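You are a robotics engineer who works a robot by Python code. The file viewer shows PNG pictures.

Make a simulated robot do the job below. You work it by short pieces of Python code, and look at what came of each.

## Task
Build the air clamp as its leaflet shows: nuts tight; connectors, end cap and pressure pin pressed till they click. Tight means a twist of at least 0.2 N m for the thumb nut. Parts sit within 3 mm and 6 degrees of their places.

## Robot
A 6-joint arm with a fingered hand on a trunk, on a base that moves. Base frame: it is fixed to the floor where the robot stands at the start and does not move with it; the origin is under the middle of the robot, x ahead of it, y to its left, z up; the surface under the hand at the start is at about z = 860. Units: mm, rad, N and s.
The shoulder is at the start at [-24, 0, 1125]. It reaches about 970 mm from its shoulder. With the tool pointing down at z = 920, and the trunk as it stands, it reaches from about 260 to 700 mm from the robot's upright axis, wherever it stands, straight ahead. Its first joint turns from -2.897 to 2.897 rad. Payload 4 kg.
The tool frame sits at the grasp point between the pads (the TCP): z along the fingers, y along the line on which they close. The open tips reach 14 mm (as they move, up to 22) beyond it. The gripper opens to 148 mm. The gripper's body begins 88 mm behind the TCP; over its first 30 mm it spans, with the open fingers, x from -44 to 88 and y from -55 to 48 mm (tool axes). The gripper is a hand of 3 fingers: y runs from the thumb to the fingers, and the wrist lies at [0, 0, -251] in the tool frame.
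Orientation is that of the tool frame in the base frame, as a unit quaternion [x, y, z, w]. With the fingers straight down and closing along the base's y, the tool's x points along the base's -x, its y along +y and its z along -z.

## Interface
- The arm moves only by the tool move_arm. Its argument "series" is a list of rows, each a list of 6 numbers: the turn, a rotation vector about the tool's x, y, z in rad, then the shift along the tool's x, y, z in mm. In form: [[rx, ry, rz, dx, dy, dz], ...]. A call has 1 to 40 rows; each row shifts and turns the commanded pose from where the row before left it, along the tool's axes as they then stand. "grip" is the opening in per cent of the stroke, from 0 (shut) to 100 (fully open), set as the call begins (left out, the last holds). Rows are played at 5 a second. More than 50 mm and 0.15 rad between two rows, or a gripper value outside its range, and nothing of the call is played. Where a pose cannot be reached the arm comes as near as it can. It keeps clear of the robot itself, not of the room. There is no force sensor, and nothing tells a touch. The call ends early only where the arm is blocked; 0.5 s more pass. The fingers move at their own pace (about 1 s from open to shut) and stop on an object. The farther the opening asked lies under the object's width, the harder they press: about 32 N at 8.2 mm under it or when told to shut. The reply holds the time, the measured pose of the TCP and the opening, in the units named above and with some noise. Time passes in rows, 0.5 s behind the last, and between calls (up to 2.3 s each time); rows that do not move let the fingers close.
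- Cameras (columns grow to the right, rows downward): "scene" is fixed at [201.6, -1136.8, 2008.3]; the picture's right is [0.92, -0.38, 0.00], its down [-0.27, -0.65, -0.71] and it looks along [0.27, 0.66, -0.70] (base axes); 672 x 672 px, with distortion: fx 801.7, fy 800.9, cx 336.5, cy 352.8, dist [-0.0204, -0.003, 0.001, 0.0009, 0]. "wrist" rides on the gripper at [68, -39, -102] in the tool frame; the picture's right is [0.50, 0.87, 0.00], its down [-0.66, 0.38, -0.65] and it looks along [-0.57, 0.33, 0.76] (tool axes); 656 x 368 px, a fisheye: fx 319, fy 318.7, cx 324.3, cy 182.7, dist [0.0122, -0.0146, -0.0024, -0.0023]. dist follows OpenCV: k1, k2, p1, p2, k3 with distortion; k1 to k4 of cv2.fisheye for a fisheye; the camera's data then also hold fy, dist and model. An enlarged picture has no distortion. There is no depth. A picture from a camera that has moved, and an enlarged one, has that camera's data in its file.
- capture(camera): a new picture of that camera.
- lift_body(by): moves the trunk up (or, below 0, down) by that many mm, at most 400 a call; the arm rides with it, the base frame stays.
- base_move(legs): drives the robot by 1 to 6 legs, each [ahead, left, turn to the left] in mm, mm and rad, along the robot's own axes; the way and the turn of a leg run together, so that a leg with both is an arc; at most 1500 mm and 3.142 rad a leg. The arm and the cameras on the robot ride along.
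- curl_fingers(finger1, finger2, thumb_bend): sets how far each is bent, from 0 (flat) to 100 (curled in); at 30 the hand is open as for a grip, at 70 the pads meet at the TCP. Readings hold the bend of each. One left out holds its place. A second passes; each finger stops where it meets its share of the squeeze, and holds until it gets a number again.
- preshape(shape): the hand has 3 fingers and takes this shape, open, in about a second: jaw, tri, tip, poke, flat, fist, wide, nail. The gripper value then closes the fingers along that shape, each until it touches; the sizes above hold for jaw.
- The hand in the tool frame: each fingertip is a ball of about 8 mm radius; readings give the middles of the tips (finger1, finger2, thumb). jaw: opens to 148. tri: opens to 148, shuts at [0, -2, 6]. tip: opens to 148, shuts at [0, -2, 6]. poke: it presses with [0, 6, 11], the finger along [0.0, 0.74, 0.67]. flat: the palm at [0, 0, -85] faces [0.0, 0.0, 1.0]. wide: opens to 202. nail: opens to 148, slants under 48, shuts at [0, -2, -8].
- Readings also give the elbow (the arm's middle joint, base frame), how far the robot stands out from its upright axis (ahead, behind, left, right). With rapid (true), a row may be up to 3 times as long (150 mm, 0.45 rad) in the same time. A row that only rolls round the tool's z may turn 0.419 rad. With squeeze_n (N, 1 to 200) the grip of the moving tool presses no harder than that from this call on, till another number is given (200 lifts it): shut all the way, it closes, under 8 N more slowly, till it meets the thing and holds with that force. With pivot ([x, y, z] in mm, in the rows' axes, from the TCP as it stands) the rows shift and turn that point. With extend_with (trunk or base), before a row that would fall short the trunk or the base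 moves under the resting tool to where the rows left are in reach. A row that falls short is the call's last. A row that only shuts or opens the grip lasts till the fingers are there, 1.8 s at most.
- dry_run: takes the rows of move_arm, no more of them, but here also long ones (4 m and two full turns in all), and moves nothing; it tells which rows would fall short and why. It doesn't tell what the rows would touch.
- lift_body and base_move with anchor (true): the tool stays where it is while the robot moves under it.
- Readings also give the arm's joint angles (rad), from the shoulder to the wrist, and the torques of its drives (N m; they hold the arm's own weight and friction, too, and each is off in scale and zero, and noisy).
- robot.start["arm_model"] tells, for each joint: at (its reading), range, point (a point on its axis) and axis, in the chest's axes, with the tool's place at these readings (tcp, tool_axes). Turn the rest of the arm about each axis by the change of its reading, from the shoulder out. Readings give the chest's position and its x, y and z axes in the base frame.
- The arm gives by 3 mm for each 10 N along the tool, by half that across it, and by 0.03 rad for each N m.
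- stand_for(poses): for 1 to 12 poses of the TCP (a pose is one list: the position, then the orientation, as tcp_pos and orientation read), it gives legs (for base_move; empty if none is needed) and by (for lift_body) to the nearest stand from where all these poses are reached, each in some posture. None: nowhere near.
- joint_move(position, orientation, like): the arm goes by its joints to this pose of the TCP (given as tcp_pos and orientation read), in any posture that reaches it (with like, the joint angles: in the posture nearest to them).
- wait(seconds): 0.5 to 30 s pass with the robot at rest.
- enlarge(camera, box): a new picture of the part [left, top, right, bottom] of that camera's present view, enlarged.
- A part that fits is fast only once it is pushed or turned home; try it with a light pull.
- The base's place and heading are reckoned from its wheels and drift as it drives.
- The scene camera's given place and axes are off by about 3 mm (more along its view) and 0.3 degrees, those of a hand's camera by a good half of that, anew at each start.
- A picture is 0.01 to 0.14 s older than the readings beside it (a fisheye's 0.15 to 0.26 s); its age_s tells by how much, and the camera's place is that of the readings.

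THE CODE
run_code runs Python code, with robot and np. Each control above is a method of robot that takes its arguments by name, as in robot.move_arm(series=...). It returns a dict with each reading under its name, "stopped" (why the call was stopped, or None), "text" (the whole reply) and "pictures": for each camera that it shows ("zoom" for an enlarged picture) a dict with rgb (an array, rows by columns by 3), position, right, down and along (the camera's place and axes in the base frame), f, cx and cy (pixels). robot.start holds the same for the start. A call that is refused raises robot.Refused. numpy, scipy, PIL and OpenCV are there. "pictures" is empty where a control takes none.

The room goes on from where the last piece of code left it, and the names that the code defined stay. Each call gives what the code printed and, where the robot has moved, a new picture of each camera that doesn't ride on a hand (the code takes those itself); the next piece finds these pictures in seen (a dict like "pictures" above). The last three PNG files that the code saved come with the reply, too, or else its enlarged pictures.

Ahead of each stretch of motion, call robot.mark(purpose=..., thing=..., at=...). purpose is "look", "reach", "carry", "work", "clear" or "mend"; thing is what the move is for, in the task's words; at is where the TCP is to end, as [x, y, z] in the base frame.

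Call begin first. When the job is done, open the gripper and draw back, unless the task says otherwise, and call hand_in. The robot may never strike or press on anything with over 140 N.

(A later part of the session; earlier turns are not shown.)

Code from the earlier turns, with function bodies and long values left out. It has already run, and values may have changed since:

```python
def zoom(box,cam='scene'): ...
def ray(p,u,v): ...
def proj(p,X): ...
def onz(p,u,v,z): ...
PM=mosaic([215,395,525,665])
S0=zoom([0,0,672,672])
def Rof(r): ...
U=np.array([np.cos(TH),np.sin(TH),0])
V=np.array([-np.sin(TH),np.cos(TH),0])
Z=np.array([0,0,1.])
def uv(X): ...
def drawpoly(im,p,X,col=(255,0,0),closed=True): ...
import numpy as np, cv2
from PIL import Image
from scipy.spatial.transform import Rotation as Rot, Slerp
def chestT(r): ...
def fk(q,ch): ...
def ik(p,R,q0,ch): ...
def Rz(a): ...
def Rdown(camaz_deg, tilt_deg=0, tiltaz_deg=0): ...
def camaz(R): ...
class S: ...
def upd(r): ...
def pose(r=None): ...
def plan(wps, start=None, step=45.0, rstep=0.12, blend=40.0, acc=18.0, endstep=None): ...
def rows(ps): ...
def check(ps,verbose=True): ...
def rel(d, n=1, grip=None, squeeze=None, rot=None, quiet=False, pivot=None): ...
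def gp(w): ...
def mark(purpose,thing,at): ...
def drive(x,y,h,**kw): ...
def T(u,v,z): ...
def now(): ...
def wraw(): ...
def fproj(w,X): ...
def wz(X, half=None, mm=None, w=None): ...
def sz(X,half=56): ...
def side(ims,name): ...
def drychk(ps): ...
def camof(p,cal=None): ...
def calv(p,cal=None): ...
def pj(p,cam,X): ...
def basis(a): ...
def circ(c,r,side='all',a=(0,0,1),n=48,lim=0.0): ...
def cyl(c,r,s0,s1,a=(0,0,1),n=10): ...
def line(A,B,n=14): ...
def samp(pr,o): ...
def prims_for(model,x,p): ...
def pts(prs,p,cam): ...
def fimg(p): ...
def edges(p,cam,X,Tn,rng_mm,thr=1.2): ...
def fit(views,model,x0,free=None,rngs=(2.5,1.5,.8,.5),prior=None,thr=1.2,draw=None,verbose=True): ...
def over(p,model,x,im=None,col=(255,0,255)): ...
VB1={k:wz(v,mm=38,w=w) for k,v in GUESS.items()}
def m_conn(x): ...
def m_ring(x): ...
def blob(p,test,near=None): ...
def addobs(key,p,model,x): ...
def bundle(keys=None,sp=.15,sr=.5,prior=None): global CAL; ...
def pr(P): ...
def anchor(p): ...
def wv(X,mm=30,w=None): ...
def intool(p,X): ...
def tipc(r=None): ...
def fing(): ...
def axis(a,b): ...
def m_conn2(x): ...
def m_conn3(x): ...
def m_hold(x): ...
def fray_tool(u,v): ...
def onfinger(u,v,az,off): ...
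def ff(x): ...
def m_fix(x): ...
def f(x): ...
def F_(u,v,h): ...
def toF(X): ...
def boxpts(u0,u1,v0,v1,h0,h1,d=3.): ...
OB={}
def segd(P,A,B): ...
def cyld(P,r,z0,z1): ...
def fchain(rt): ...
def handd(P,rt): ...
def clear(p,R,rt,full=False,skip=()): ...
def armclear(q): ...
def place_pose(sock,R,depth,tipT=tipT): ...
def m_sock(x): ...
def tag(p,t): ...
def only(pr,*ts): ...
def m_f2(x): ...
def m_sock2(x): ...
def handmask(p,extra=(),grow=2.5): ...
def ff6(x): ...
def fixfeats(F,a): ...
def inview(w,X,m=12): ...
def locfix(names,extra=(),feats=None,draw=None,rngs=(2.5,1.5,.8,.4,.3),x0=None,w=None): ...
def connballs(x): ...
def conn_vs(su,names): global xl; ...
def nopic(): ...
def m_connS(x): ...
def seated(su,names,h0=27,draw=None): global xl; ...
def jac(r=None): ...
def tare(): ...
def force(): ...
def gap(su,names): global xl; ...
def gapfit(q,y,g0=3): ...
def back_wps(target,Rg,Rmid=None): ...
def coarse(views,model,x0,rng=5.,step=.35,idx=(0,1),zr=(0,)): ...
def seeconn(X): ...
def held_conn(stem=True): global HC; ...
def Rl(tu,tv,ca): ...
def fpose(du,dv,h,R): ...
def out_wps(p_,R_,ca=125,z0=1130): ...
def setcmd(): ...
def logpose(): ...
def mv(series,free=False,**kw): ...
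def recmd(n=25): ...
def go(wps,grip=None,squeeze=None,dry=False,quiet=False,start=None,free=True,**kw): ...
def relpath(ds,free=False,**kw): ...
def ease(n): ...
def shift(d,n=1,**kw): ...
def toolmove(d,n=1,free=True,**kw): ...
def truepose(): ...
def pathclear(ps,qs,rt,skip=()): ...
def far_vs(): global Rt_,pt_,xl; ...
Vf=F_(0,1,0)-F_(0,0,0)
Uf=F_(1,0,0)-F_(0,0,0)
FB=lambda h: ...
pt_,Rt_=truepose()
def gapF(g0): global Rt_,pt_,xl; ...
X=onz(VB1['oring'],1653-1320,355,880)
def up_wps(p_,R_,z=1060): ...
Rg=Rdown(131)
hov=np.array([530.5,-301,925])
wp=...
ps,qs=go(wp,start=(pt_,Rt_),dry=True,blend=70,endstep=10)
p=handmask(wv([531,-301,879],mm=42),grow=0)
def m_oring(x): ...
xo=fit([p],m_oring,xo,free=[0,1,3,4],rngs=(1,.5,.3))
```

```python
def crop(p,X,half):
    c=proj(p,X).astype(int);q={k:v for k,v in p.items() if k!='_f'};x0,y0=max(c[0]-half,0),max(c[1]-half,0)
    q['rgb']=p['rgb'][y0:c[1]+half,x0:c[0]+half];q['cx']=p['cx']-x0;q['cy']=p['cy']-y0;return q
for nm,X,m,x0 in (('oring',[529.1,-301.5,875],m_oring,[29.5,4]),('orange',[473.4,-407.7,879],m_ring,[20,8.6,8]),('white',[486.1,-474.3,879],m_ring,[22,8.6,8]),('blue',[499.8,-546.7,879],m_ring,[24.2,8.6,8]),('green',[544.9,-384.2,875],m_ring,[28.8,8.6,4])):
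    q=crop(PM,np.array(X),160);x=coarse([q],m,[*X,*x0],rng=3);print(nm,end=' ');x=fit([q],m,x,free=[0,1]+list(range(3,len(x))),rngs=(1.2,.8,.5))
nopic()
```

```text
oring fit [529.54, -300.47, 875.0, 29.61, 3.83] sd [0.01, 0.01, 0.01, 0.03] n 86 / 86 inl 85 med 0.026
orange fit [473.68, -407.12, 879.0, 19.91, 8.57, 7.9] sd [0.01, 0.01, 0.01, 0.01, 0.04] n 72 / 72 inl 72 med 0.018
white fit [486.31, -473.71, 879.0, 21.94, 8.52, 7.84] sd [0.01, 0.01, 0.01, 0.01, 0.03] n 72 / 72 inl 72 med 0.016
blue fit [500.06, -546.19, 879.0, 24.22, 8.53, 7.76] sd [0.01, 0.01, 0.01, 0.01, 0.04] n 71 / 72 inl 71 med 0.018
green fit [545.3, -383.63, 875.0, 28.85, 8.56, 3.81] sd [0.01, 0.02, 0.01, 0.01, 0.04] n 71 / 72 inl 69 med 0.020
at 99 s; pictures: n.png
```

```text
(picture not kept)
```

```python
d=intool(p,xo[:3])-[0,0,4.0];mark('reach','O-ring',pose()[0]+pose()[1]@d)
r=toolmove(d,5,grip=gp(74));r=now();fing()
def see(X,m,rest,mm,free=(0,1,2),rng=4,draw='a.png',extra=(),grow=-1.5,prior=None):
    p=handmask(wv(X,mm=mm),extra,grow=grow);x=coarse([p],m,[*X,*rest],rng=rng);x=fit([p],m,x,free=free,rngs=(1.2,.8,.5,.3),prior=prior);print('in tool',intool(p,x[:3]))
    side([over(p,m,x)],draw) if draw else nopic();return p,x
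p,xo=see(xo[:3],m_oring,[29.72,4],42,draw=None)
```

```text
tips [[39.4, 23.7, 5.8], [-39.2, 23.0, 6.1], [0.3, -45.0, 6.0]] centre [0.3 0.5 6. ] r 45.5 w 73.8 [50.0, 50.0, 50.0]
fit [531.0, -303.58, 880.5, 29.72, 4.0] sd [0.01, 0.01, 0.02] n 86 / 86 inl 86 med 0.026
in tool [ 1.02 -1.01  4.2 ]
at 102 s; pictures: scene, n.png
```

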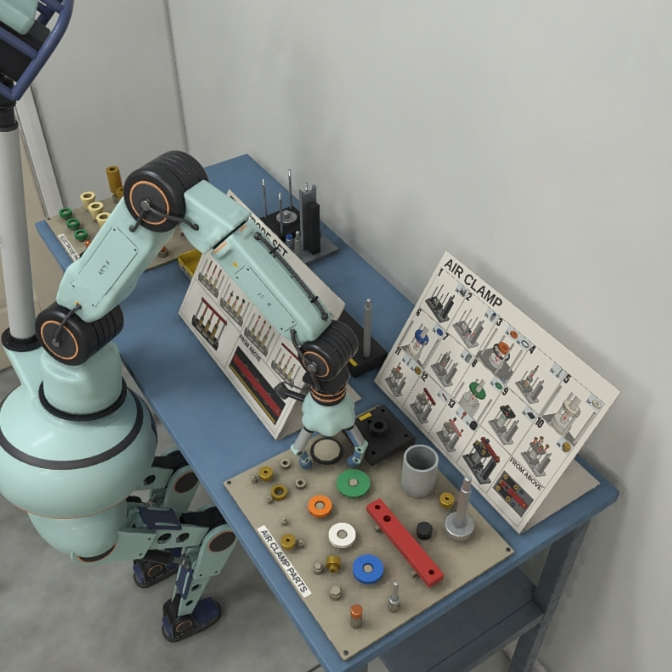

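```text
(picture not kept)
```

```python
r=mv([[0,0,0,.8,-.8,.4]]+[[0]*6]*6,grip=0,squeeze_n=6);fing()
mark('carry','O-ring',F_(0,0,15))
r=toolmove([0,0,-18],3);r=now();fing()
def m_ringT(R,ri,h):
    def m(x):
        c=x[:3];a=axis(x[3],x[4]);return [circ(c,R,'far',a,n=72),circ(c-a*h,R,'near',a,n=60),circ(c,R,'near',a,n=40,lim=.3),circ(c,ri,'near',a,n=60,lim=-.1),circ(c-a*h,ri,'far',a,n=50,lim=.5)]
    return m
def held(m,H,mm,draw='a.png',extra=(),rng=3,grow=-1.5,dz=0):
    p0_,R0_=pose();p=handmask(wv(p0_+R0_@(H[0]+[0,0,dz]),mm=mm),extra,grow=grow);a=p['Rt']@H[1]
    x=coarse([p],m,np.r_[p['tcp']+p['Rt']@H[0],a[0]/a[2]*1000,a[1]/a[2]*1000],rng=rng,step=.3);x=fit([p],m,x,rngs=(1.2,.8,.5,.3))
    H=(intool(p,x[:3]),p['Rt'].T@axis(x[3],x[4]));print('held',H[0],H[1].round(3).tolist())
    side([over(p,m,x)],draw) if draw else nopic();return H,p,x
mO=m_ringT(29.72,24.9,4);H,p,x=held(mO,(np.array([0,0,4.]),-Z),42)
```

```text
tips [[31.4, 19.3, 6.2], [-30.0, 17.3, 6.2], [-0.5, -34.0, 6.3]] centre [1.3 1.1 6.2] r 35.2 w 53.0 [55.0, 56.0, 56.0]
tips [[29.8, 17.9, 5.9], [-30.0, 17.3, 6.2], [-0.5, -34.0, 6.3]] centre [0.1 0.5 6.1] r 34.5 w 52.7 [55.0, 56.0, 56.0]
fit [530.57, -302.65, 899.94, -5.85, -26.39] sd [0.05, 0.05, 0.1, 2.2, 2.19] n 121 / 141 inl 113 med 0.063
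held [-0.3   1.75  2.35] [-0.02, -0.012, -1.0]
at 105 s; pictures: scene, a.png
```

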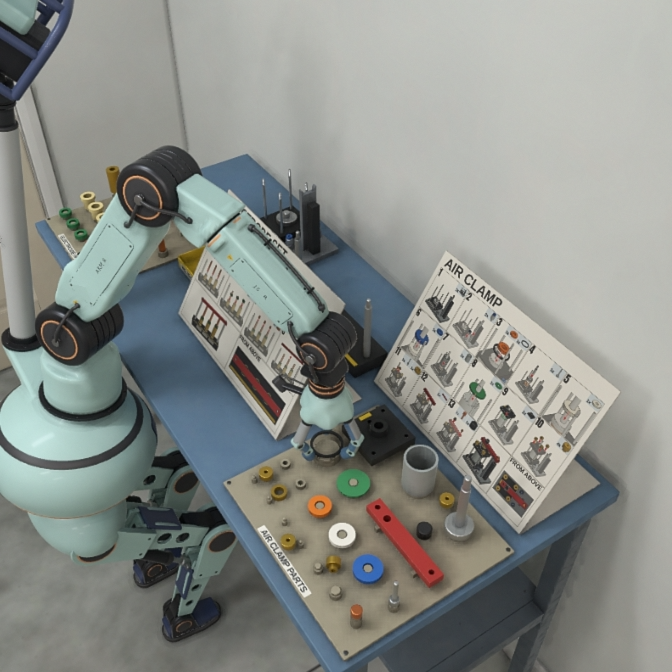

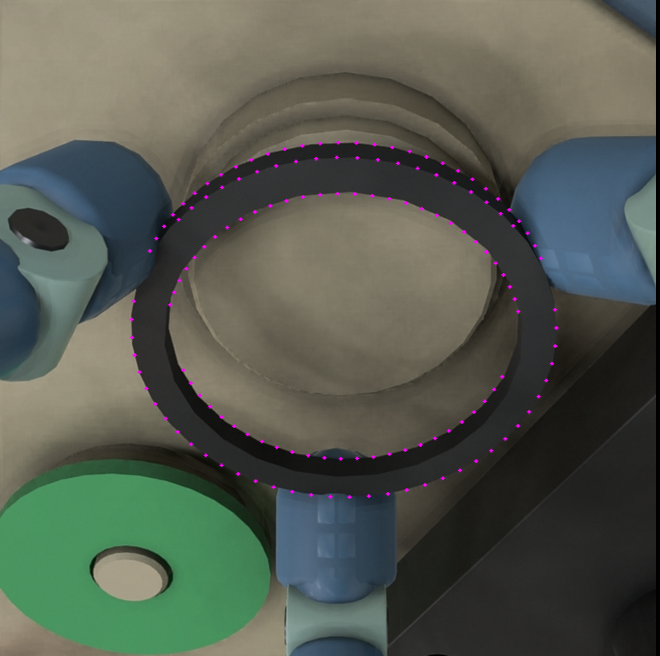

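```python
x6=fit([p],lambda x:m_ringT(29.72,x[5],4)(x),[*x,24.8],rngs=(.6,.3));mO=m_ringT(29.72,x6[5],4);H=(intool(p,x6[:3]),p['Rt'].T@axis(x6[3],x6[4]));print(H)
def ringpose(h,R,H,th,du=0,dv=0): return (F_(du,dv,h)-R@(H[0]-H[1]*th),R)   # bottom face centre at height h
for ca,tu,tv in ((120,0,0),(120,-1,0),(90,0,0),(90,0,-2),(180,2,0),(210,0,0),(60,0,0),(150,0,0)):
    R=Rl(tu,tv,ca);print(ca,tu,tv,[clear(*ringpose(h,R,H,4),34.5,True)[:3] for h in (40,7)])
nopic()
```

```text
fit [530.56, -302.66, 899.94, -3.2, -30.13, 25.06] sd [0.02, 0.03, 0.05, 1.0, 1.03, 0.01] n 121 / 141 inl 117 med 0.035
(array([-0.31,  1.73,  2.35]), array([-0.02, -0.01, -1.  ]))
120 0 0 [[(1.5, 'r4', 'f2'), (2.0, 'r2', 'f1'), (23.9, 'r1', 'th')], [(-1.5, 'block', 'f1'), (-1.5, 'block', 'f2'), (-1.2, 'block', 'th')]]
120 -1 0 [[(2.4, 'r4', 'f2'), (2.9, 'r2', 'f1'), (23.9, 'r1', 'th')], [(-1.8, 'block', 'th'), (-1.7, 'r1', 'palm'), (-1.3, 'r3', 'palm')]]
90 0 0 [[(-1.6, 'r2', 'f1'), (0.2, 'r1', 'th'), (22.7, 'r3', 'f2')], [(-1.6, 'block', 'th'), (-1.6, 'r2', 'f1'), (-1.5, 'block', 'f2')]]
90 0 -2 [[(-0.1, 'r2', 'f1'), (1.4, 'r1', 'th'), (22.7, 'r3', 'f2')], [(-2.6, 'block', 'f2'), (-1.8, 'r3', 'palm'), (-1.0, 'block', 'th')]]
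180 2 0 [[(-0.1, 'r1', 'f1'), (1.4, 'r3', 'th'), (22.7, 'r4', 'f2')], [(-2.6, 'block', 'f2'), (-1.8, 'r4', 'palm'), (-1.0, 'block', 'th')]]
210 0 0 [[(1.5, 'r2', 'f2'), (2.0, 'r1', 'f1'), (23.9, 'r3', 'th')], [(-1.5, 'block', 'f1'), (-1.5, 'block', 'f2'), (-1.2, 'block', 'th')]]
60 0 0 [[(-1.1, 'r3', 'f2'), (0.4, 'r1', 'th'), (22.3, 'r2', 'f1')], [(-1.6, 'block', 'th'), (-1.6, 'block', 'f1'), (-1.4, 'block', 'f2')]]
150 0 0 [[(-1.1, 'r4', 'f2'), (0.4, 'r3', 'th'), (22.3, 'r1', 'f1')], [(-1.6, 'block', 'th'), (-1.6, 'block', 'f1'), (-1.4, 'block', 'f2')]]
at 105 s; pictures: n.png
```

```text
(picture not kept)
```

```python
def carry_wps(pt,Rt,z0=1130,zc=1195,lift=60):
    p_,R_=S.cmd;sl=Slerp([0,1],Rot.from_matrix([R_,Rt]));Rm=lambda t:Rdown(ca0+(ca1-ca0)*t)
    ca0=(camaz(R_)+100)%360-100;ca1=(camaz(Rt)+25)%360-25;u_,v_=uv(p_)
    o=[(p_+Z*lift,R_),(T(u_*.7+500*.3,min(v_*.8-330*.2,-385),z0),Rm(.1)),(T(548,-300,zc+8),Rm(.35)),(T(615,60,zc),Rm(.75))]
    return o+[(pt+Z*60-Uf*25,Rt),(pt,Rt)]
def back_wps(hov,Rg,zc=1182,up=45):
    p_,R_=S.cmd;ca0=(camaz(R_)+25)%360-25;ca1=(camaz(Rg)+100)%360-100;Rm=lambda t:Rdown(ca0+(ca1-ca0)*t);u_,v_=uv(hov)
    z1=max(1045,p_[2]+up)
    return [(np.r_[p_[:2],z1],R_),(np.r_[p_[:2],z1+55]-Uf*40,R_),(T(610,60,zc),Rm(.25)),(T(545,-330,zc+3),Rm(.7)),(T(u_,min(v_,-425),1075),Rg),(hov+Z*55,Rg),(hov,Rg)]
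RO=Rl(0,0,120);wp=carry_wps(*ringpose(128,RO,H,4))
ps,qs=go(wp,dry=True,blend=80,endstep=12);pathclear(ps,qs,35)
r=go(wp,blend=80,endstep=12);nopic()
```

```text
ik err 0.0 margins [1.81, 1.36, 0.75, 2.66, 0.35, 1.85] end [-0.43, 0.54, 0.0, 0.99, -0.08, 1.44, 0.4] rows 26
every row is in reach
min clear (19.4, 'r4', 'f2') at row 26 of 26 | leaflet 27.5 at 2
at [ 705.9  373.  1028.7] err [ 1.2 -1.5  0.8] rot err [-1.0, -2.0, 2.0] cmd err [ 0.3 -0.2  0.2] w 0.0 t 110.5
at 111 s; pictures: scene, n.png
```

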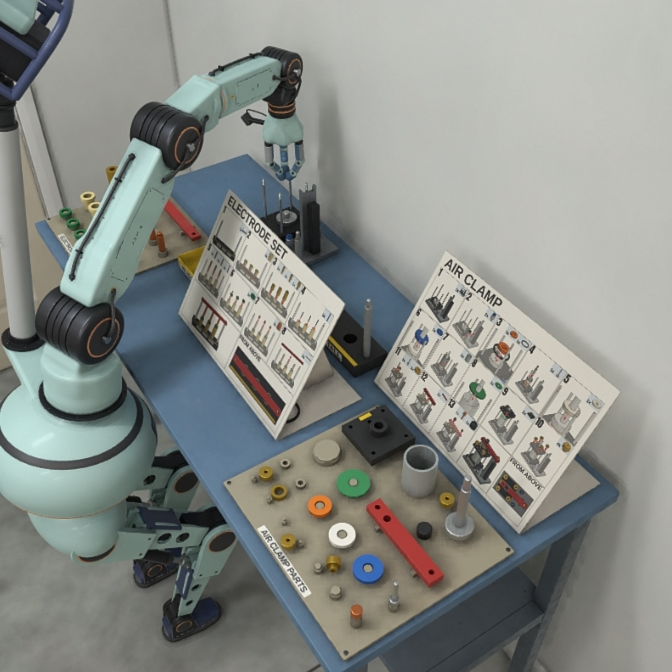

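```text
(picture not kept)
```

```python
r=now();H,p,x=held(mO,H,42,draw=None)
def ringballs(x,R,h,rr=3.5):
    a,e1,e2=basis(axis(x[3],x[4]));return [(x[:3]-a*h/2+R*(np.cos(t)*e1+np.sin(t)*e2),rr) for t in np.arange(0,6.28,2.5/R)]
CB=[(F_(su*39,-72,-10+s),9.5) for s in (4,10,16,20) for su in (-1,1)]
ALL=['r1lo','r2lo','r3lo','r4lo','r1hi','r2hi','r3hi','r4hi','r1tip','r2tip','r3tip','r4tip','sNo','sFo']
xl=locfix(ALL,extra=ringballs(x,27.4,4)+CB,rngs=(4,3,2,1,.5,.3));pt_,Rt_=truepose();print(pt_-S.goal[0])
side([wraw(),wv(F_(0,0,10),mm=38)],'a.png')
```

```text
fit [706.55, 371.0, 1021.56, -35.35, 40.52] sd [0.26, 0.31, 0.66, 12.71, 13.26] n 18 / 141 inl 12 med 0.105
held [-2.11  0.29  7.24] [0.047, -0.025, -0.999]
fit [707.19, 375.48, 893.3, 12.26, 0.9, -0.67] sd [0.02, 0.01, 0.04, 0.01, 0.15, 0.25] n 186 / 366 inl 183 med 0.034
[('r2lo', 24), ('r3lo', 22), ('r4lo', 4), ('r1hi', 20), ('r2hi', 19), ('r3hi', 2), ('r4hi', 0), ('r1tip', 33), ('r2tip', 33), ('r3tip', 0), ('r4tip', 0), ('sNo', 23), ('sFo', 0)]
[ 0.48 -2.18  1.15]
at 111 s; pictures: scene, n.png, a.png
```

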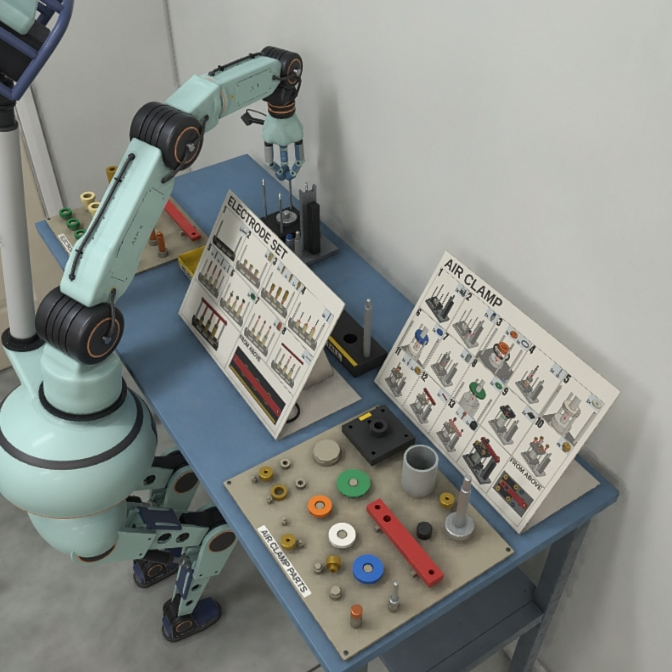

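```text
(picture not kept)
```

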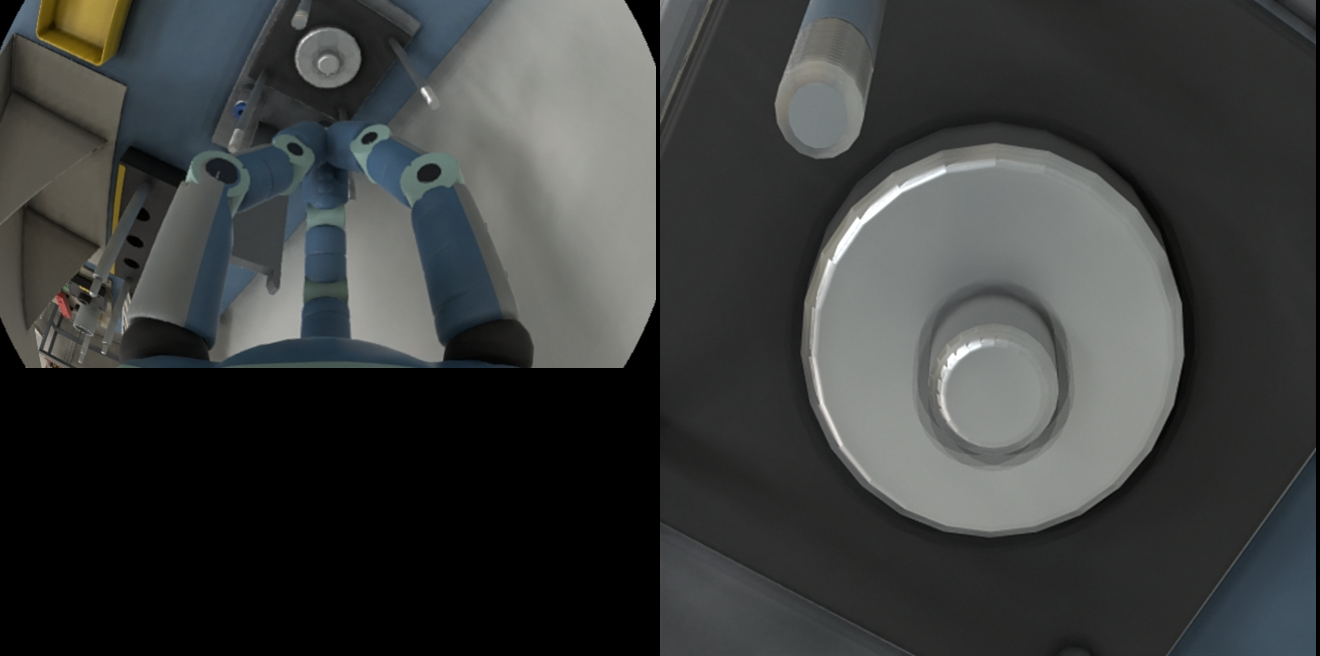

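```python
SP=wv(F_(0,0,10),mm=38);Fq,aq=ff6(xl)
def m_sp(x): return [circ(Fq(0,0,-2),x[0],'near',aq,lim=.2),circ(Fq(0,0,x[1]),x[0],'far',aq,lim=.2),circ(Fq(0,0,x[2]),x[3],'all',aq),circ(Fq(0,0,x[4]),x[5],'all',aq),circ(Fq(0,0,x[2]),x[6],'near',aq,lim=.3)]
xs=fit([SP],m_sp,[24.3,8.5,10,22.9,24,6.3,8],rngs=(1,.6,.4))
Lz=zoom([262,350,362,450]);side([Lz,over(SP,m_sp,xs)],'a.png')
```

```text
fit [24.43, 8.53, 9.57, 23.08, 23.75, 6.16, 7.53] sd [0.03, 0.13, 0.09, 0.03, 0.09, 0.03, 0.04] n 158 / 168 inl 142 med 0.062
at 111 s; pictures: a.png
```

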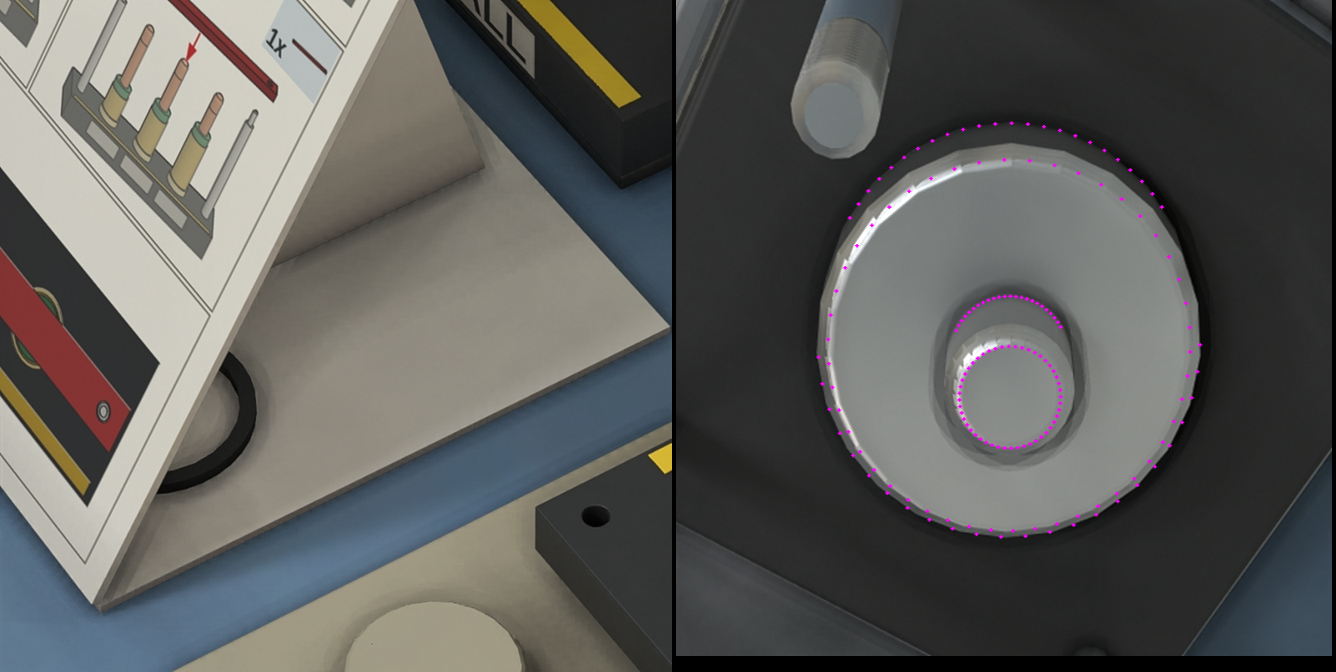

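```python
SO=np.array([1,-1.5,4.5])
def tuv(X): return np.r_[uv(X),X[2]].round(1)
X=onz(Lz,185,412,862.5)
def m_r(x): return [circ(x[:3],29.6,'all',n=90),circ(x[:3],25,'all',n=90)]
m=np.ones((672,672),np.uint8);cv2.fillPoly(m,[np.array([[100,625],[420,20],[672,20],[672,625]])],0);Lz['mask']=m>0
xr=coarse([Lz],m_r,X,rng=8);xr=fit([Lz],m_r,xr,free=[0,1],rngs=(1,.6));print('ring',tuv(xr+SO))
for n,q,z in (('foot corner front',(104,606),858.5),('foot bottom',(105,614),855.5),('foot corner back',(669,325),858.5),('gusset end',(483,167),858.5),('gusset',(275,264),858.5),('board edge',(175,670),861.5),('board edge2',(650,432),861.5),('el base',(622,187),855.5)): print(n,tuv(onz(Lz,*q,z)+SO))
vv=uv(onz(Lz,104,606,858.5))[1]
for q in ((210,410),(413,3),(343,301)):
    pp_=Lz if q!=(343,301) else S0;d=ray(pp_,*q);o=pp_['position'];print('panel edge',tuv(o+d*(vv-o@V)/(d@V)+SO))
for z in (893,897,901):
    c=[onz(PM,*q,z) for q in [(817,311),(1011,213),(1150,364),(954,468)]];print(z,np.linalg.norm(c[0]-c[1]),np.linalg.norm(c[1]-c[2]),tuv(onz(PM,764,303,z)+SO))
Image.fromarray(cv2.resize(over(Lz,m_r,xr)[280:560,60:340],None,fx=1.5,fy=1.5)).save('a.png')
```

```text
fit [495.09, -171.6, 862.5] sd [0.02, 0.02] n 50 / 180 inl 45 med 0.046
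ring [ 454.9 -263.   867. ]
foot corner front [ 408.6 -315.6  863. ]
foot bottom [ 408.5 -316.   860. ]
foot corner back [ 596.6 -315.5  863. ]
gusset end [ 586.3 -233.5  863. ]
gusset [ 514.5 -232.9  863. ]
board edge [ 412.3 -347.5  866. ]
board edge2 [ 567.5 -348.   866. ]
el base [ 617.7 -260.5  860. ]
panel edge [ 445.1 -315.6  921.4]
panel edge [ 511.4 -315.6 1038.8]
panel edge [ 550.7 -315.6 1135.8]
893 71.77003684884167 71.38455005952218 [ 510.6 -375.5  897.5]
897 71.51263512070095 71.12853087164602 [ 508.7 -378.3  901.5]
901 71.25523339256021 70.87251168377013 [ 506.8 -381.1  905.5]
at 111 s; pictures: a.png
```

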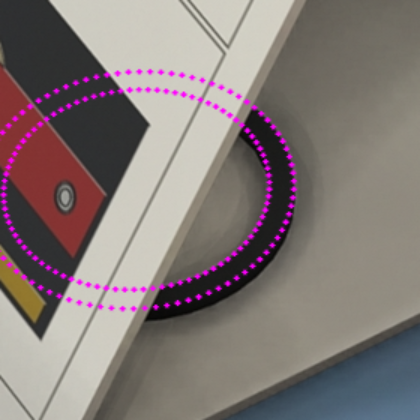

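```python
lib12=r'''
def panel_u(z): return 412+(z-863)*.565
BO={}
BO['panel']=np.array([[*T(panel_u(z)-du,v,z),0] for z in np.arange(863,1125,3.) for v in np.arange(-315.6,-230,3.) for du in ((0,) if v>-315 else (0,4))])
BO['gusset']=np.array([[*T(u,-233,z),0] for z in np.arange(863,1000,4.) for u in np.arange(panel_u(z),586-(z-863)*.25,4.)])
BO['cap']=np.array([[*T(u,v,z),0] for u,v,z,_ in boxpts(512,608,-468,-372,876,895,3.)]+[[*T(560+15*np.cos(a),-420+15*np.sin(a),908),0] for a in np.arange(0,6.3,.3)])
def disc(c,R,z): return np.array([[c[0]+r_*np.cos(a),c[1]+r_*np.sin(a),z,0] for r_ in np.arange(R,0,-4.) for a in np.arange(0,6.28,3/r_)])
BO['ped']=np.vstack([disc((530.7,-303),24,881),disc((530.7,-303),28,876)])
BO['board']=np.array([[*T(u,v,866),0] for u in np.arange(400,612,4.) for v in np.arange(-348,-440,-4.)])
def fchain2(rt,zt=6):
    c=fchain(rt);c[3]=(rt,zt);c[2]=(c[2][0],c[2][1]+(zt-6)*.35);return c
def clear2(p,R,rt,zt=(6,6,6),obs=None,n=5):
    res=[]
    for k,Pf in (obs or BO).items():
        P=(Pf[:,:3]-p)@R;P=P[np.linalg.norm(P-[0,0,-130],axis=1)<230]
        if not len(P): continue
        o={'palm':np.minimum(cyld(P,47,-136,-88),cyld(P,30,-136,-85)),'wrist':np.minimum(cyld(P,38,-200,-136),cyld(P,52,-295,-195)),'cam':np.linalg.norm(P-[74,-43,-110],axis=1)-18}
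        for nm,az,r_,z_ in zip(('f1','f2','th'),(30,150,-90),np.broadcast_to(rt,3),np.broadcast_to(zt,3)):
            c=[np.array([a*np.cos(np.radians(az)),a*np.sin(np.radians(az)),z]) for a,z in fchain2(r_,z_)]
            o[nm]=np.min([segd(P,c[i],c[i+1])-rr for i,rr in enumerate((10.5,9.5,9))],0)
        res+=[(round(float(d.min()),1),k,h) for h,d in o.items()]
    return sorted(res)[:n]
def Rt3(cam,lu=0,lv=0): return Rdown(cam+10.8,np.hypot(lu,lv),np.degrees(np.arctan2(lv,lu))+10.8)
'''
open('lib12.py','w').write(lib12);exec(lib12)
F2=np.array([-71,41,6.]);out=[]
for rr in (16,21):
  out=[]
  for ta in (-35,-50,-65,-80):
    tip=T(455+rr*np.cos(np.radians(ta)),-263+rr*np.sin(np.radians(ta)),872 if rr==16 else 874.5)
    for az in (100,110,120,130):
        for lu,lv in ((0,0),(0,-3),(0,-6),(3,-3),(-3,-4),(3,-6)):
            R=Rt3(az-180,lu,lv);c=clear2(tip-R@F2,R,(8,82,8),(-4,6,-4),n=3);out.append((c[0][0],ta,az,lu,lv,c))
  out.sort(reverse=True)
  for o in out[:4]: print(rr,o)
nopic()
```

```text
16 (-0.9, -50, 120, 0, -6, [(-0.9, 'board', 'f1'), (-0.4, 'panel', 'palm'), (-0.2, 'board', 'th')])
16 (-1.1, -65, 120, 0, -6, [(-1.1, 'board', 'f1'), (-0.3, 'board', 'th'), (0.7, 'ped', 'f1')])
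16 (-2.1, -50, 110, -3, -4, [(-2.1, 'ped', 'f1'), (-2.0, 'panel', 'palm'), (-0.2, 'panel', 'f2')])
16 (-2.2, -80, 120, 0, -6, [(-2.2, 'ped', 'f1'), (-1.0, 'board', 'f1'), (-0.2, 'board', 'th')])
21 (1.6, -50, 120, 0, -6, [(1.6, 'board', 'f1'), (2.3, 'board', 'th'), (3.4, 'cap', 'f1')])
21 (1.4, -65, 120, 0, -6, [(1.4, 'board', 'f1'), (1.4, 'ped', 'f1'), (2.2, 'board', 'th')])
21 (1.0, -35, 120, 0, -6, [(1.0, 'panel', 'palm'), (1.0, 'panel', 'wrist'), (1.5, 'board', 'f1')])
21 (0.2, -50, 110, 0, -3, [(0.2, 'cap', 'th'), (0.5, 'panel', 'palm'), (0.5, 'ped', 'f1')])
at 111 s; pictures: n.png
```

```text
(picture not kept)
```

```python
def fchain2(rt,zt=6):
    if rt>100: return [(37,-85),(73,-55),(98,-35),(rt,zt)]
    c=fchain(rt);c[3]=(rt,zt);c[2]=(c[2][0],c[2][1]+(zt-6)*.35);return c
F2w=np.array([-96,55,-12.])
for rr in (14,20):
  out=[]
  for ta in (-35,-50,-65,-80):
    tip=T(455+rr*np.cos(np.radians(ta)),-263+rr*np.sin(np.radians(ta)),872.5 if rr<17 else 874.5)
    for az in (90,100,110,120,130):
        for le in (6,8,10,13):
          for lz in (-30,0,30):
            R=Rt3(az-180,le*np.cos(np.radians(az+lz)),le*np.sin(np.radians(az+lz)));c=clear2(tip-R@F2w,R,(8,110,8),(-4,-12,-4),n=3);out.append((c[0][0],ta,az,le,lz,c))
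  out.sort(reverse=True)
  for o in out[:3]: print(rr,o)
nopic()
```

```text
14 (-3.4, -80, 90, 13, -30, [(-3.4, 'ped', 'th'), (-2.0, 'ped', 'f1'), (-1.5, 'panel', 'f2')])
14 (-3.5, -50, 90, 13, -30, [(-3.5, 'ped', 'th'), (-3.3, 'panel', 'wrist'), (-2.1, 'ped', 'f1')])
14 (-3.5, -65, 90, 13, -30, [(-3.5, 'ped', 'th'), (-2.1, 'ped', 'f1'), (-0.4, 'panel', 'wrist')])
20 (0.4, -65, 100, 13, 0, [(0.4, 'panel', 'palm'), (2.3, 'panel', 'f2'), (2.5, 'ped', 'f1')])
20 (-0.9, -50, 90, 13, 0, [(-0.9, 'panel', 'f2'), (2.3, 'panel', 'palm'), (2.5, 'ped', 'th')])
20 (-0.9, -80, 100, 13, 0, [(-0.9, 'panel', 'f2'), (2.5, 'ped', 'f1'), (2.6, 'ped', 'th')])
at 111 s; pictures: n.png
```

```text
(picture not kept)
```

```python
Rh=Rt3(-60,0,-6);look=T(520,-405,940)
p_,R_=S.cmd
wp=[(p_+Z*60-Uf*40,R_),(T(610,60,1182),Rdown(85)),(T(548,-340,1187),Rdown(0)),(T(520,-440,1075),Rh),(look,Rh)]
ps,qs=go(wp,dry=True,blend=70,endstep=10);pathclear(ps,qs,10);print([clear2(a,b,8)[:1] for a,b in ps[-6:]],clear2(look,Rh,(8,82,8)))
mark('mend','O-ring',look)
r=go(wp,blend=70,endstep=10)
r=upd(robot.curl_fingers(finger1=100,finger2=30,thumb_bend=100));fing();nopic()
```

```text
ik err 0.0 margins [1.84, 1.35, 0.96, 2.63, 0.36, 0.93] end [0.97, 0.44, 0.0, 1.53, 0.23, 1.16, 2.06] rows 34
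every row is in reach
min clear (35.6, 'r4', 'f2') at row 0 of 34 | leaflet 36.9 at 23
[[(81.3, 'panel', 'f2')], [(73.8, 'panel', 'f2')], [(61.3, 'panel', 'f2')], [(49.4, 'cap', 'th')], [(31.7, 'cap', 'th')], [(24.2, 'cap', 'th')]] [(17.6, 'panel', 'f2'), (24.2, 'cap', 'th'), (29.3, 'cap', 'f1'), (51.0, 'ped', 'f1'), (52.5, 'panel', 'palm')]
at [ 586.4 -301.1  939.3] err [-0.3 -0.7 -0.7] rot err [0.0, 2.0, 2.0] cmd err [-0.  -0.1 -0.1] w 0.0 t 118.4
tips [[5.7, 7.8, 7.8], [-20.2, 11.6, 11.3], [0.5, -1.8, 4.9]] centre [-7.4  8.7  8. ] r 13.1 w 0.0 [69.0, 60.0, 70.0]
at 120 s; pictures: scene, n.png
```

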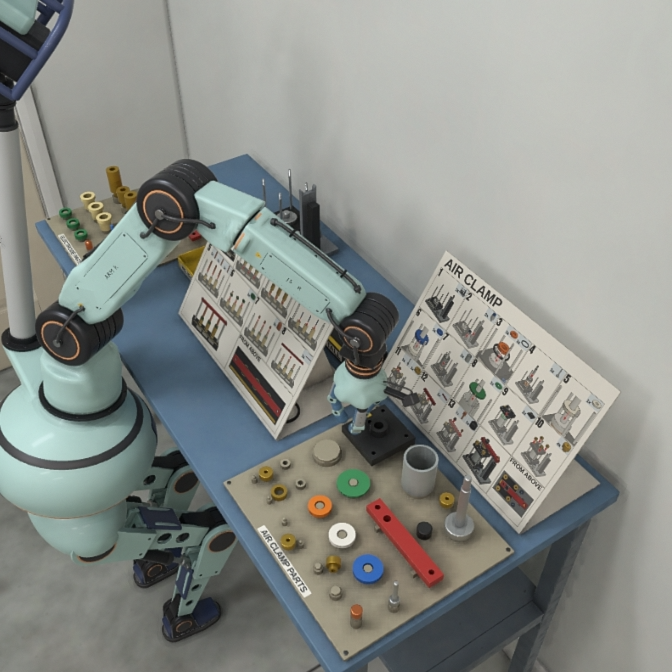

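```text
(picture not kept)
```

```python
r=now();fing();w=wraw();side([cv2.resize(w['rgb'],None,fx=1.5,fy=1.5,interpolation=cv2.INTER_CUBIC),sz(pose()[0]+[0,20,20],70)],'a.png')
```

```text
tips [[6.2, 7.4, 8.0], [-28.6, 15.6, 12.9], [0.3, -2.2, 4.0]] centre [-11.2  11.5   8.3] r 17.9 w 0.0 [68.0, 55.0, 70.0]
at 120 s; pictures: scene, a.png
```

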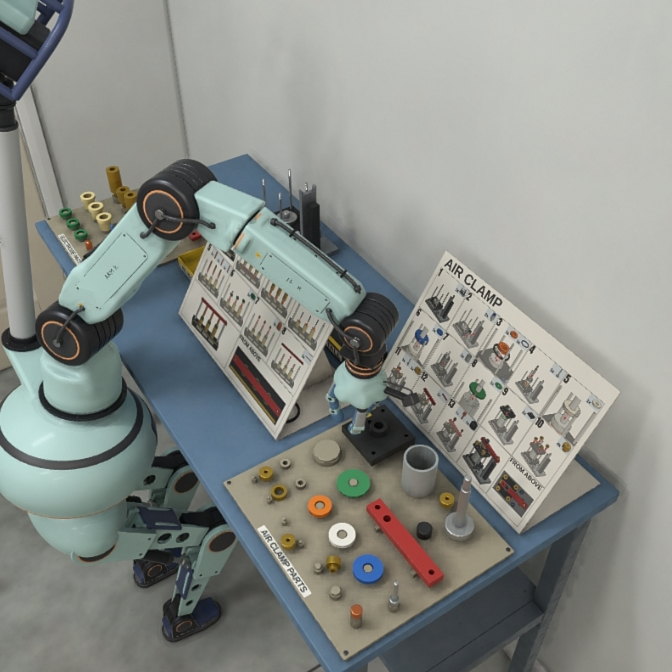

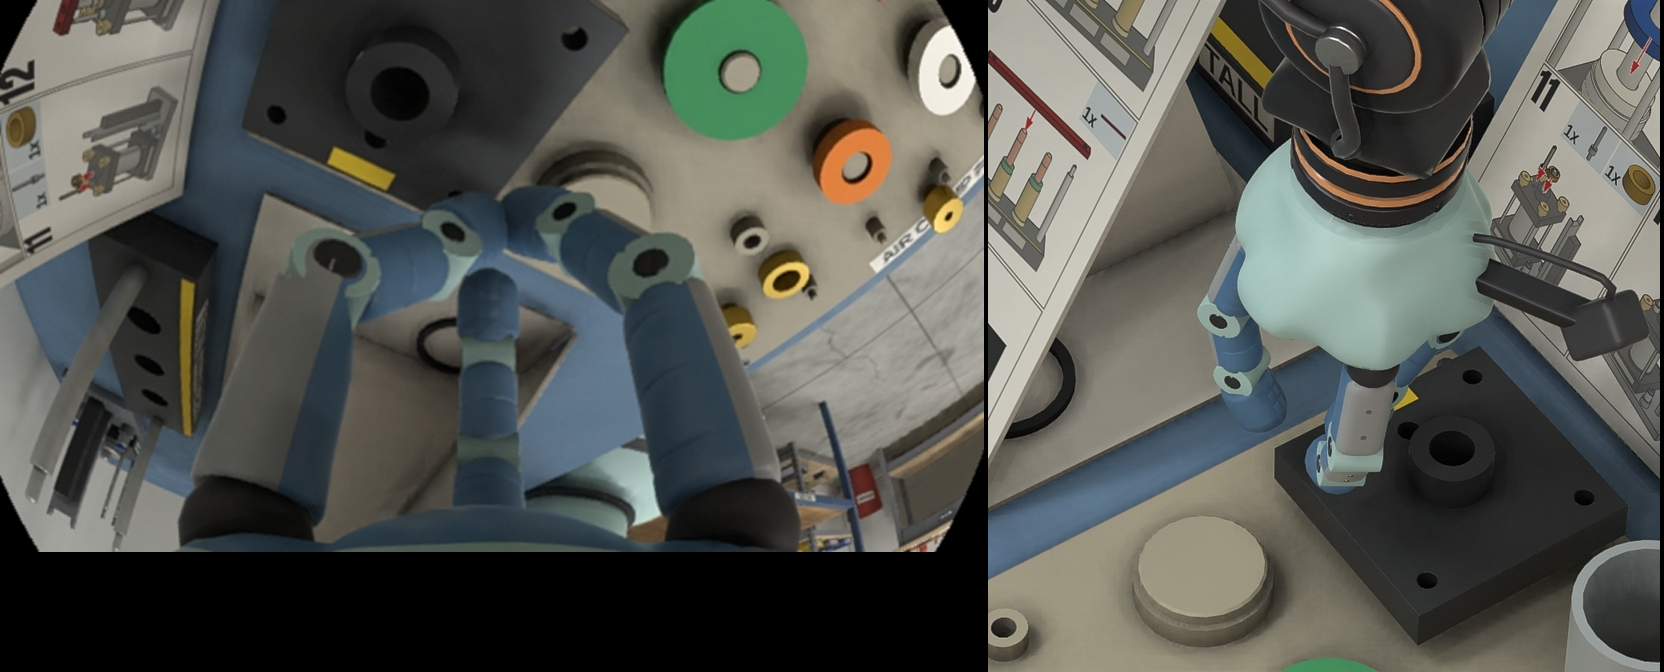

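```python
r=mv([[0]*6],squeeze_n=12);fing()
r=upd(robot.curl_fingers(finger1=58,finger2=30,thumb_bend=100));fing()
r=upd(robot.wait(seconds=1.0));fing()
w=wraw();side([w,sz(pose()[0]+[0,20,20],70)],'a.png')
```

```text
tips [[4.8, 11.2, 8.1], [-45.0, 25.4, 14.8], [-0.2, 2.4, 2.0]] centre [-19.8  19.4   8.3] r 25.9 w 0.0 [68.0, 45.0, 84.0]
tips [[20.7, 12.1, 6.5], [-70.0, 40.7, 5.2], [0.3, 22.0, -15.4]] centre [ -98.3 -207.1   -1.2] r 249.4 w 17.7 [61.0, 31.0, 100.0]
tips [[26.7, 15.8, 5.8], [-70.6, 40.7, 6.6], [-0.1, 25.6, -22.9]] centre [-110.6 -318.1   -3.5] r 361.0 w 26.4 [57.0, 30.0, 100.0]
at 123 s; pictures: scene, a.png
```

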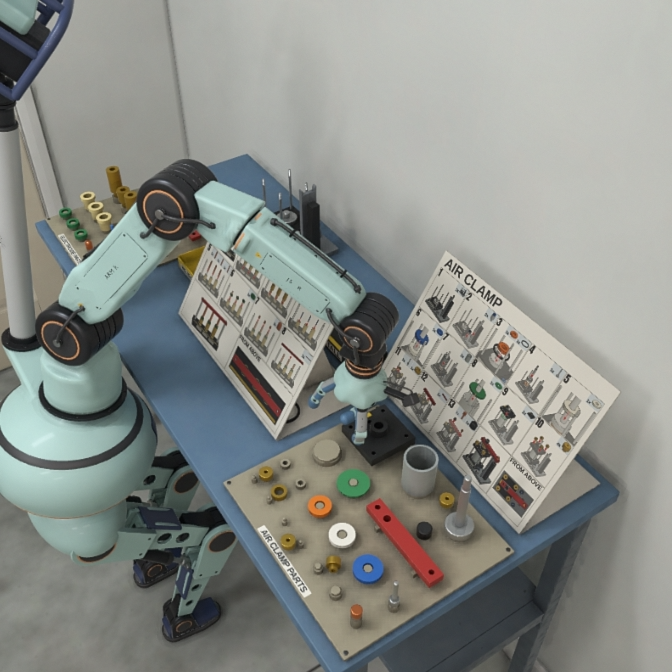

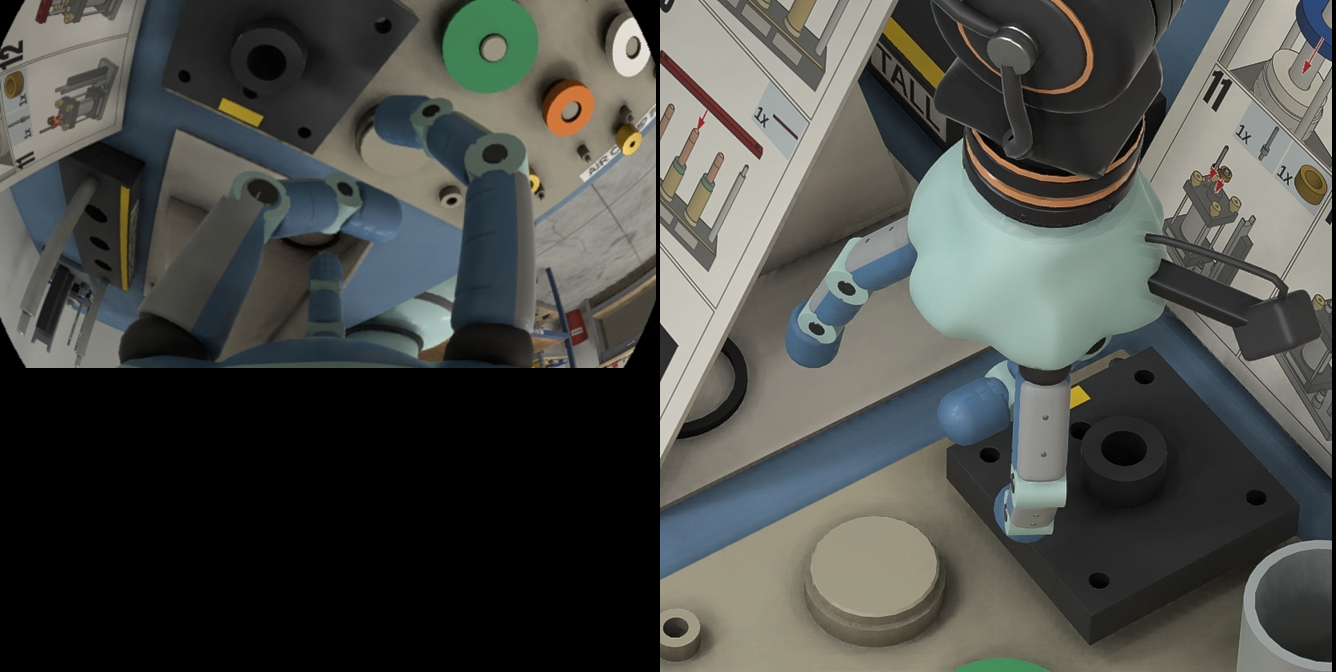

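```python
RV=wv(T(470,-285,880),mm=75);CV=wv(T(540,-400,895),mm=60)
r=upd(robot.curl_fingers(finger1=100));r=upd(robot.wait(seconds=0.8));fing()
side([RV,sz(pose()[0]+[0,20,10],56)],'a.png')
```

```text
tips [[-10.0, -6.0, -18.5], [-70.6, 40.7, 6.6], [-0.4, 27.7, -38.9]] centre [-38.1  20.2 -16.9] r 38.4 w 25.5 [85.0, 30.0, 100.0]
at 125 s; pictures: scene, a.png
```

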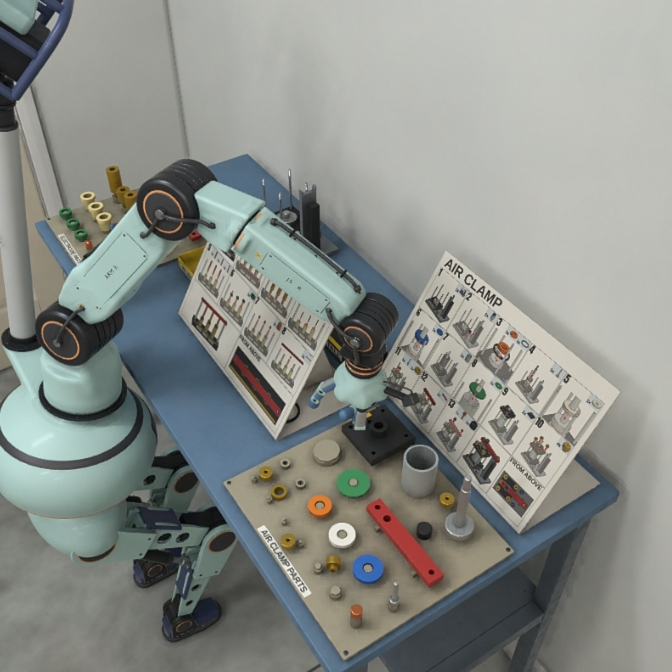

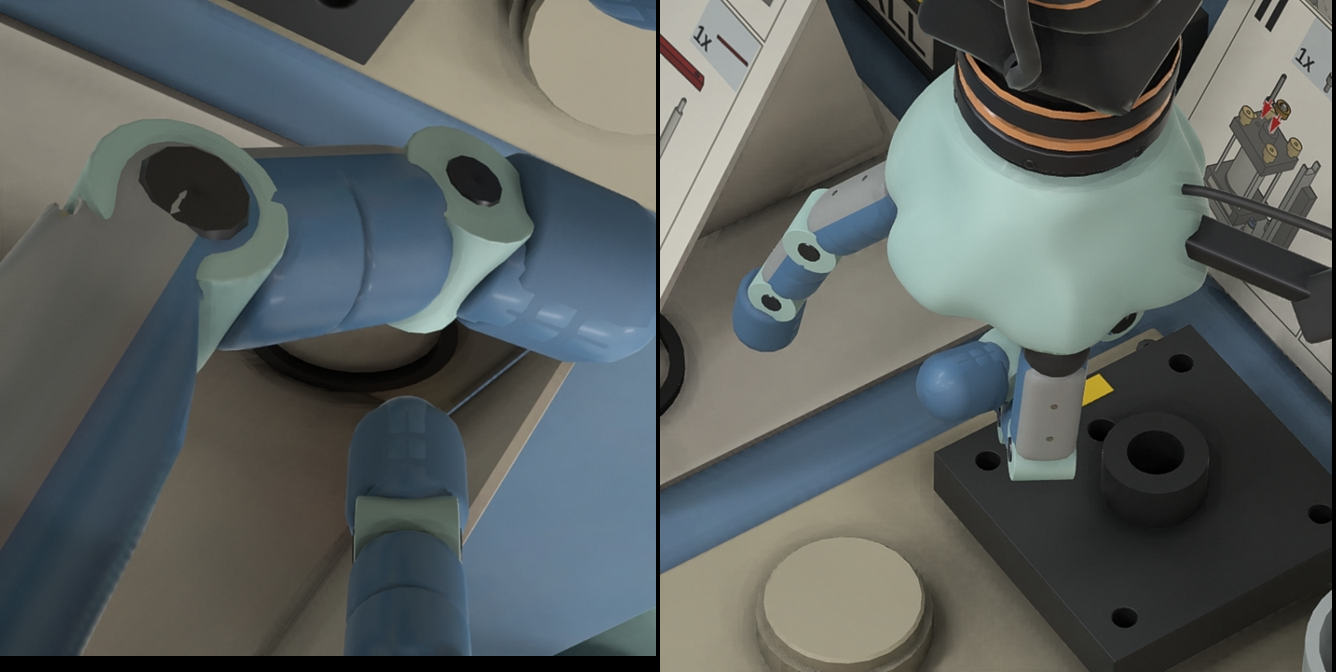

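```python
im=RV['rgb'].copy();cam=camof(RV);an=np.linspace(0,6.29,60)[:,None]
def dp(im,p,X,col=(255,0,255)): cv2.polylines(im,[np.round(pj(p,camof(p),np.array(X))*16).astype(np.int32)],False,col,1,cv2.LINE_AA,4)
for R_,z in ((29.7,867),(25,867)): dp(im,RV,T(455,-263,z)+R_*(np.cos(an)*U+np.sin(an)*V))
dp(im,RV,[T(596,-315.5,863),T(409,-315.5,863)]);dp(im,RV,[T(panel_u(z),-315.6,z) for z in (863,950)],(0,255,0));dp(im,RV,[T(600,-372,895),T(512,-372,895),T(512,-420,895)],(0,255,0));dp(im,RV,[T(600,-348,866),T(420,-348,866)],(255,255,0))
Image.fromarray(im).save('a.png')
FOLD={'f1':[(37,-85),(28,-39),(9,-15),(-11.5,-18.5)],'th':[(37,-85),(22,-40),(-8,-27),(-27.7,-39)]}
def fchain2(rt,zt=6):
    if rt==-1: return FOLD['f1']
    if rt==-2: return FOLD['th']
    return fchain(rt)
F2=np.array([-70.6,40.7,6.6]);out=[]
for ta in (-35,-50,-65):
    tip=T(455+15*np.cos(np.radians(ta)),-263+15*np.sin(np.radians(ta)),872.5)
    for az in (105,115,125,135):
        for lu,lv in ((0,-6),(0,-9),(0,-12),(3,-9),(3,-12),(-3,-9),(-3,-12),(0,-15)):
            R=Rt3(az-180,lu,lv);c=clear2(tip-R@F2,R,(-1,82,-2),n=4);out.append((c[0][0],ta,az,lu,lv,c))
out.sort(reverse=True)
for o in out[:5]: print(o)
```

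```text
(5.9, -50, 115, 0, -9, [(5.9, 'board', 'f1'), (6.8, 'panel', 'palm'), (8.0, 'panel', 'f2'), (8.2, 'ped', 'f1')])
(5.5, -65, 115, 0, -9, [(5.5, 'ped', 'f1'), (5.7, 'board', 'f1'), (5.7, 'panel', 'f2'), (7.3, 'cap', 'th')])
(4.9, -65, 125, -3, -12, [(4.9, 'board', 'f1'), (4.9, 'cap', 'f1'), (7.2, 'panel', 'f2'), (8.8, 'panel', 'palm')])
(4.8, -35, 115, 0, -9, [(4.8, 'panel', 'palm'), (5.7, 'board', 'f1'), (9.7, 'panel', 'f2'), (10.9, 'ped', 'f1')])
(4.3, -50, 115, 3, -9, [(4.3, 'board', 'f1'), (7.5, 'cap', 'th'), (8.0, 'ped', 'f1'), (8.8, 'panel', 'palm')])
at 125 s; pictures: a.png
```

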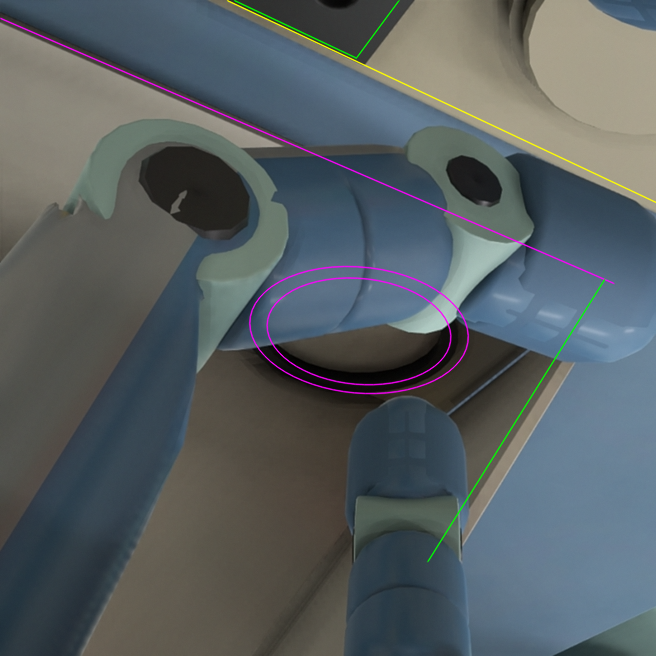

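```python
def hook(u,v,z,az,lu,lv): R=Rt3(az-180,lu,lv);return (T(u,v,z)-R@F2,R)
wp1=[hook(482,-300,925,117,0,-7),hook(470,-278,898,115,0,-8),hook(465.5,-274.2,884,115,0,-9)]
ps,qs=go(wp1,dry=True,blend=15,step=14,acc=8,endstep=5);print([clear2(a,b,(-1,82,-2))[0] for a,b in ps],min(armclear(q) for q in qs))
for mid in ((478,-295,100,-4),(478,-295,104,-3),(478,-295,96,-2)):
  for end in ((90,2),(85,3),(80,3)):
    A=hook(465.5,-274.2,873.3,115,0,-9);wp2=[hook(mid[0],mid[1],873.3,mid[2],0,mid[3]),hook(496,-325,873.3,end[0],0,end[1])]
    ps=plan(wp2,start=A,blend=10,step=8,acc=8);c=[clear2(a,b,(-1,82,-2))[0] for a,b in ps];print(mid,end,min(c),int(np.argmin([a[0] for a in c])),len(c),'tip z',np.round([ (a+b@F2)[2] for a,b in ps],1).min())
nopic()
```

```text
ik err 0.0 margins [1.9, 1.62, 0.78, 2.57, 0.84, 0.87] end [0.93, 0.41, 0.0, 1.78, 0.29, 0.99, 2.11] rows 8
every row is in reach
[(17.7, 'panel', 'f2'), (13.3, 'panel', 'f2'), (7.9, 'panel', 'f2'), (3.5, 'panel', 'f2'), (1.8, 'panel', 'f2'), (1.2, 'panel', 'f2'), (1.1, 'panel', 'f2'), (2.4, 'panel', 'f2'), (3.2, 'panel', 'f2')] 4.4
(478, -295, 100, -4) (90, 2) (-1.0, 'ped', 'f1') 4 9 tip z 873.3
(478, -295, 100, -4) (85, 3) (-0.9, 'ped', 'f1') 4 9 tip z 873.3
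(478, -295, 100, -4) (80, 3) (-0.9, 'ped', 'f1') 4 9 tip z 873.3
(478, -295, 104, -3) (90, 2) (-2.9, 'cap', 'f1') 5 9 tip z 873.2
(478, -295, 104, -3) (85, 3) (-2.1, 'cap', 'f1') 4 9 tip z 873.3
(478, -295, 104, -3) (80, 3) (-1.2, 'cap', 'f1') 4 9 tip z 873.3
(478, -295, 96, -2) (90, 2) (-0.5, 'cap', 'f1') 9 10 tip z 873.2
(478, -295, 96, -2) (85, 3) (0.0, 'ped', 'f1') 3 9 tip z 873.2
(478, -295, 96, -2) (80, 3) (0.1, 'ped', 'f1') 3 9 tip z 873.3
at 125 s; pictures: scene, n.png
```

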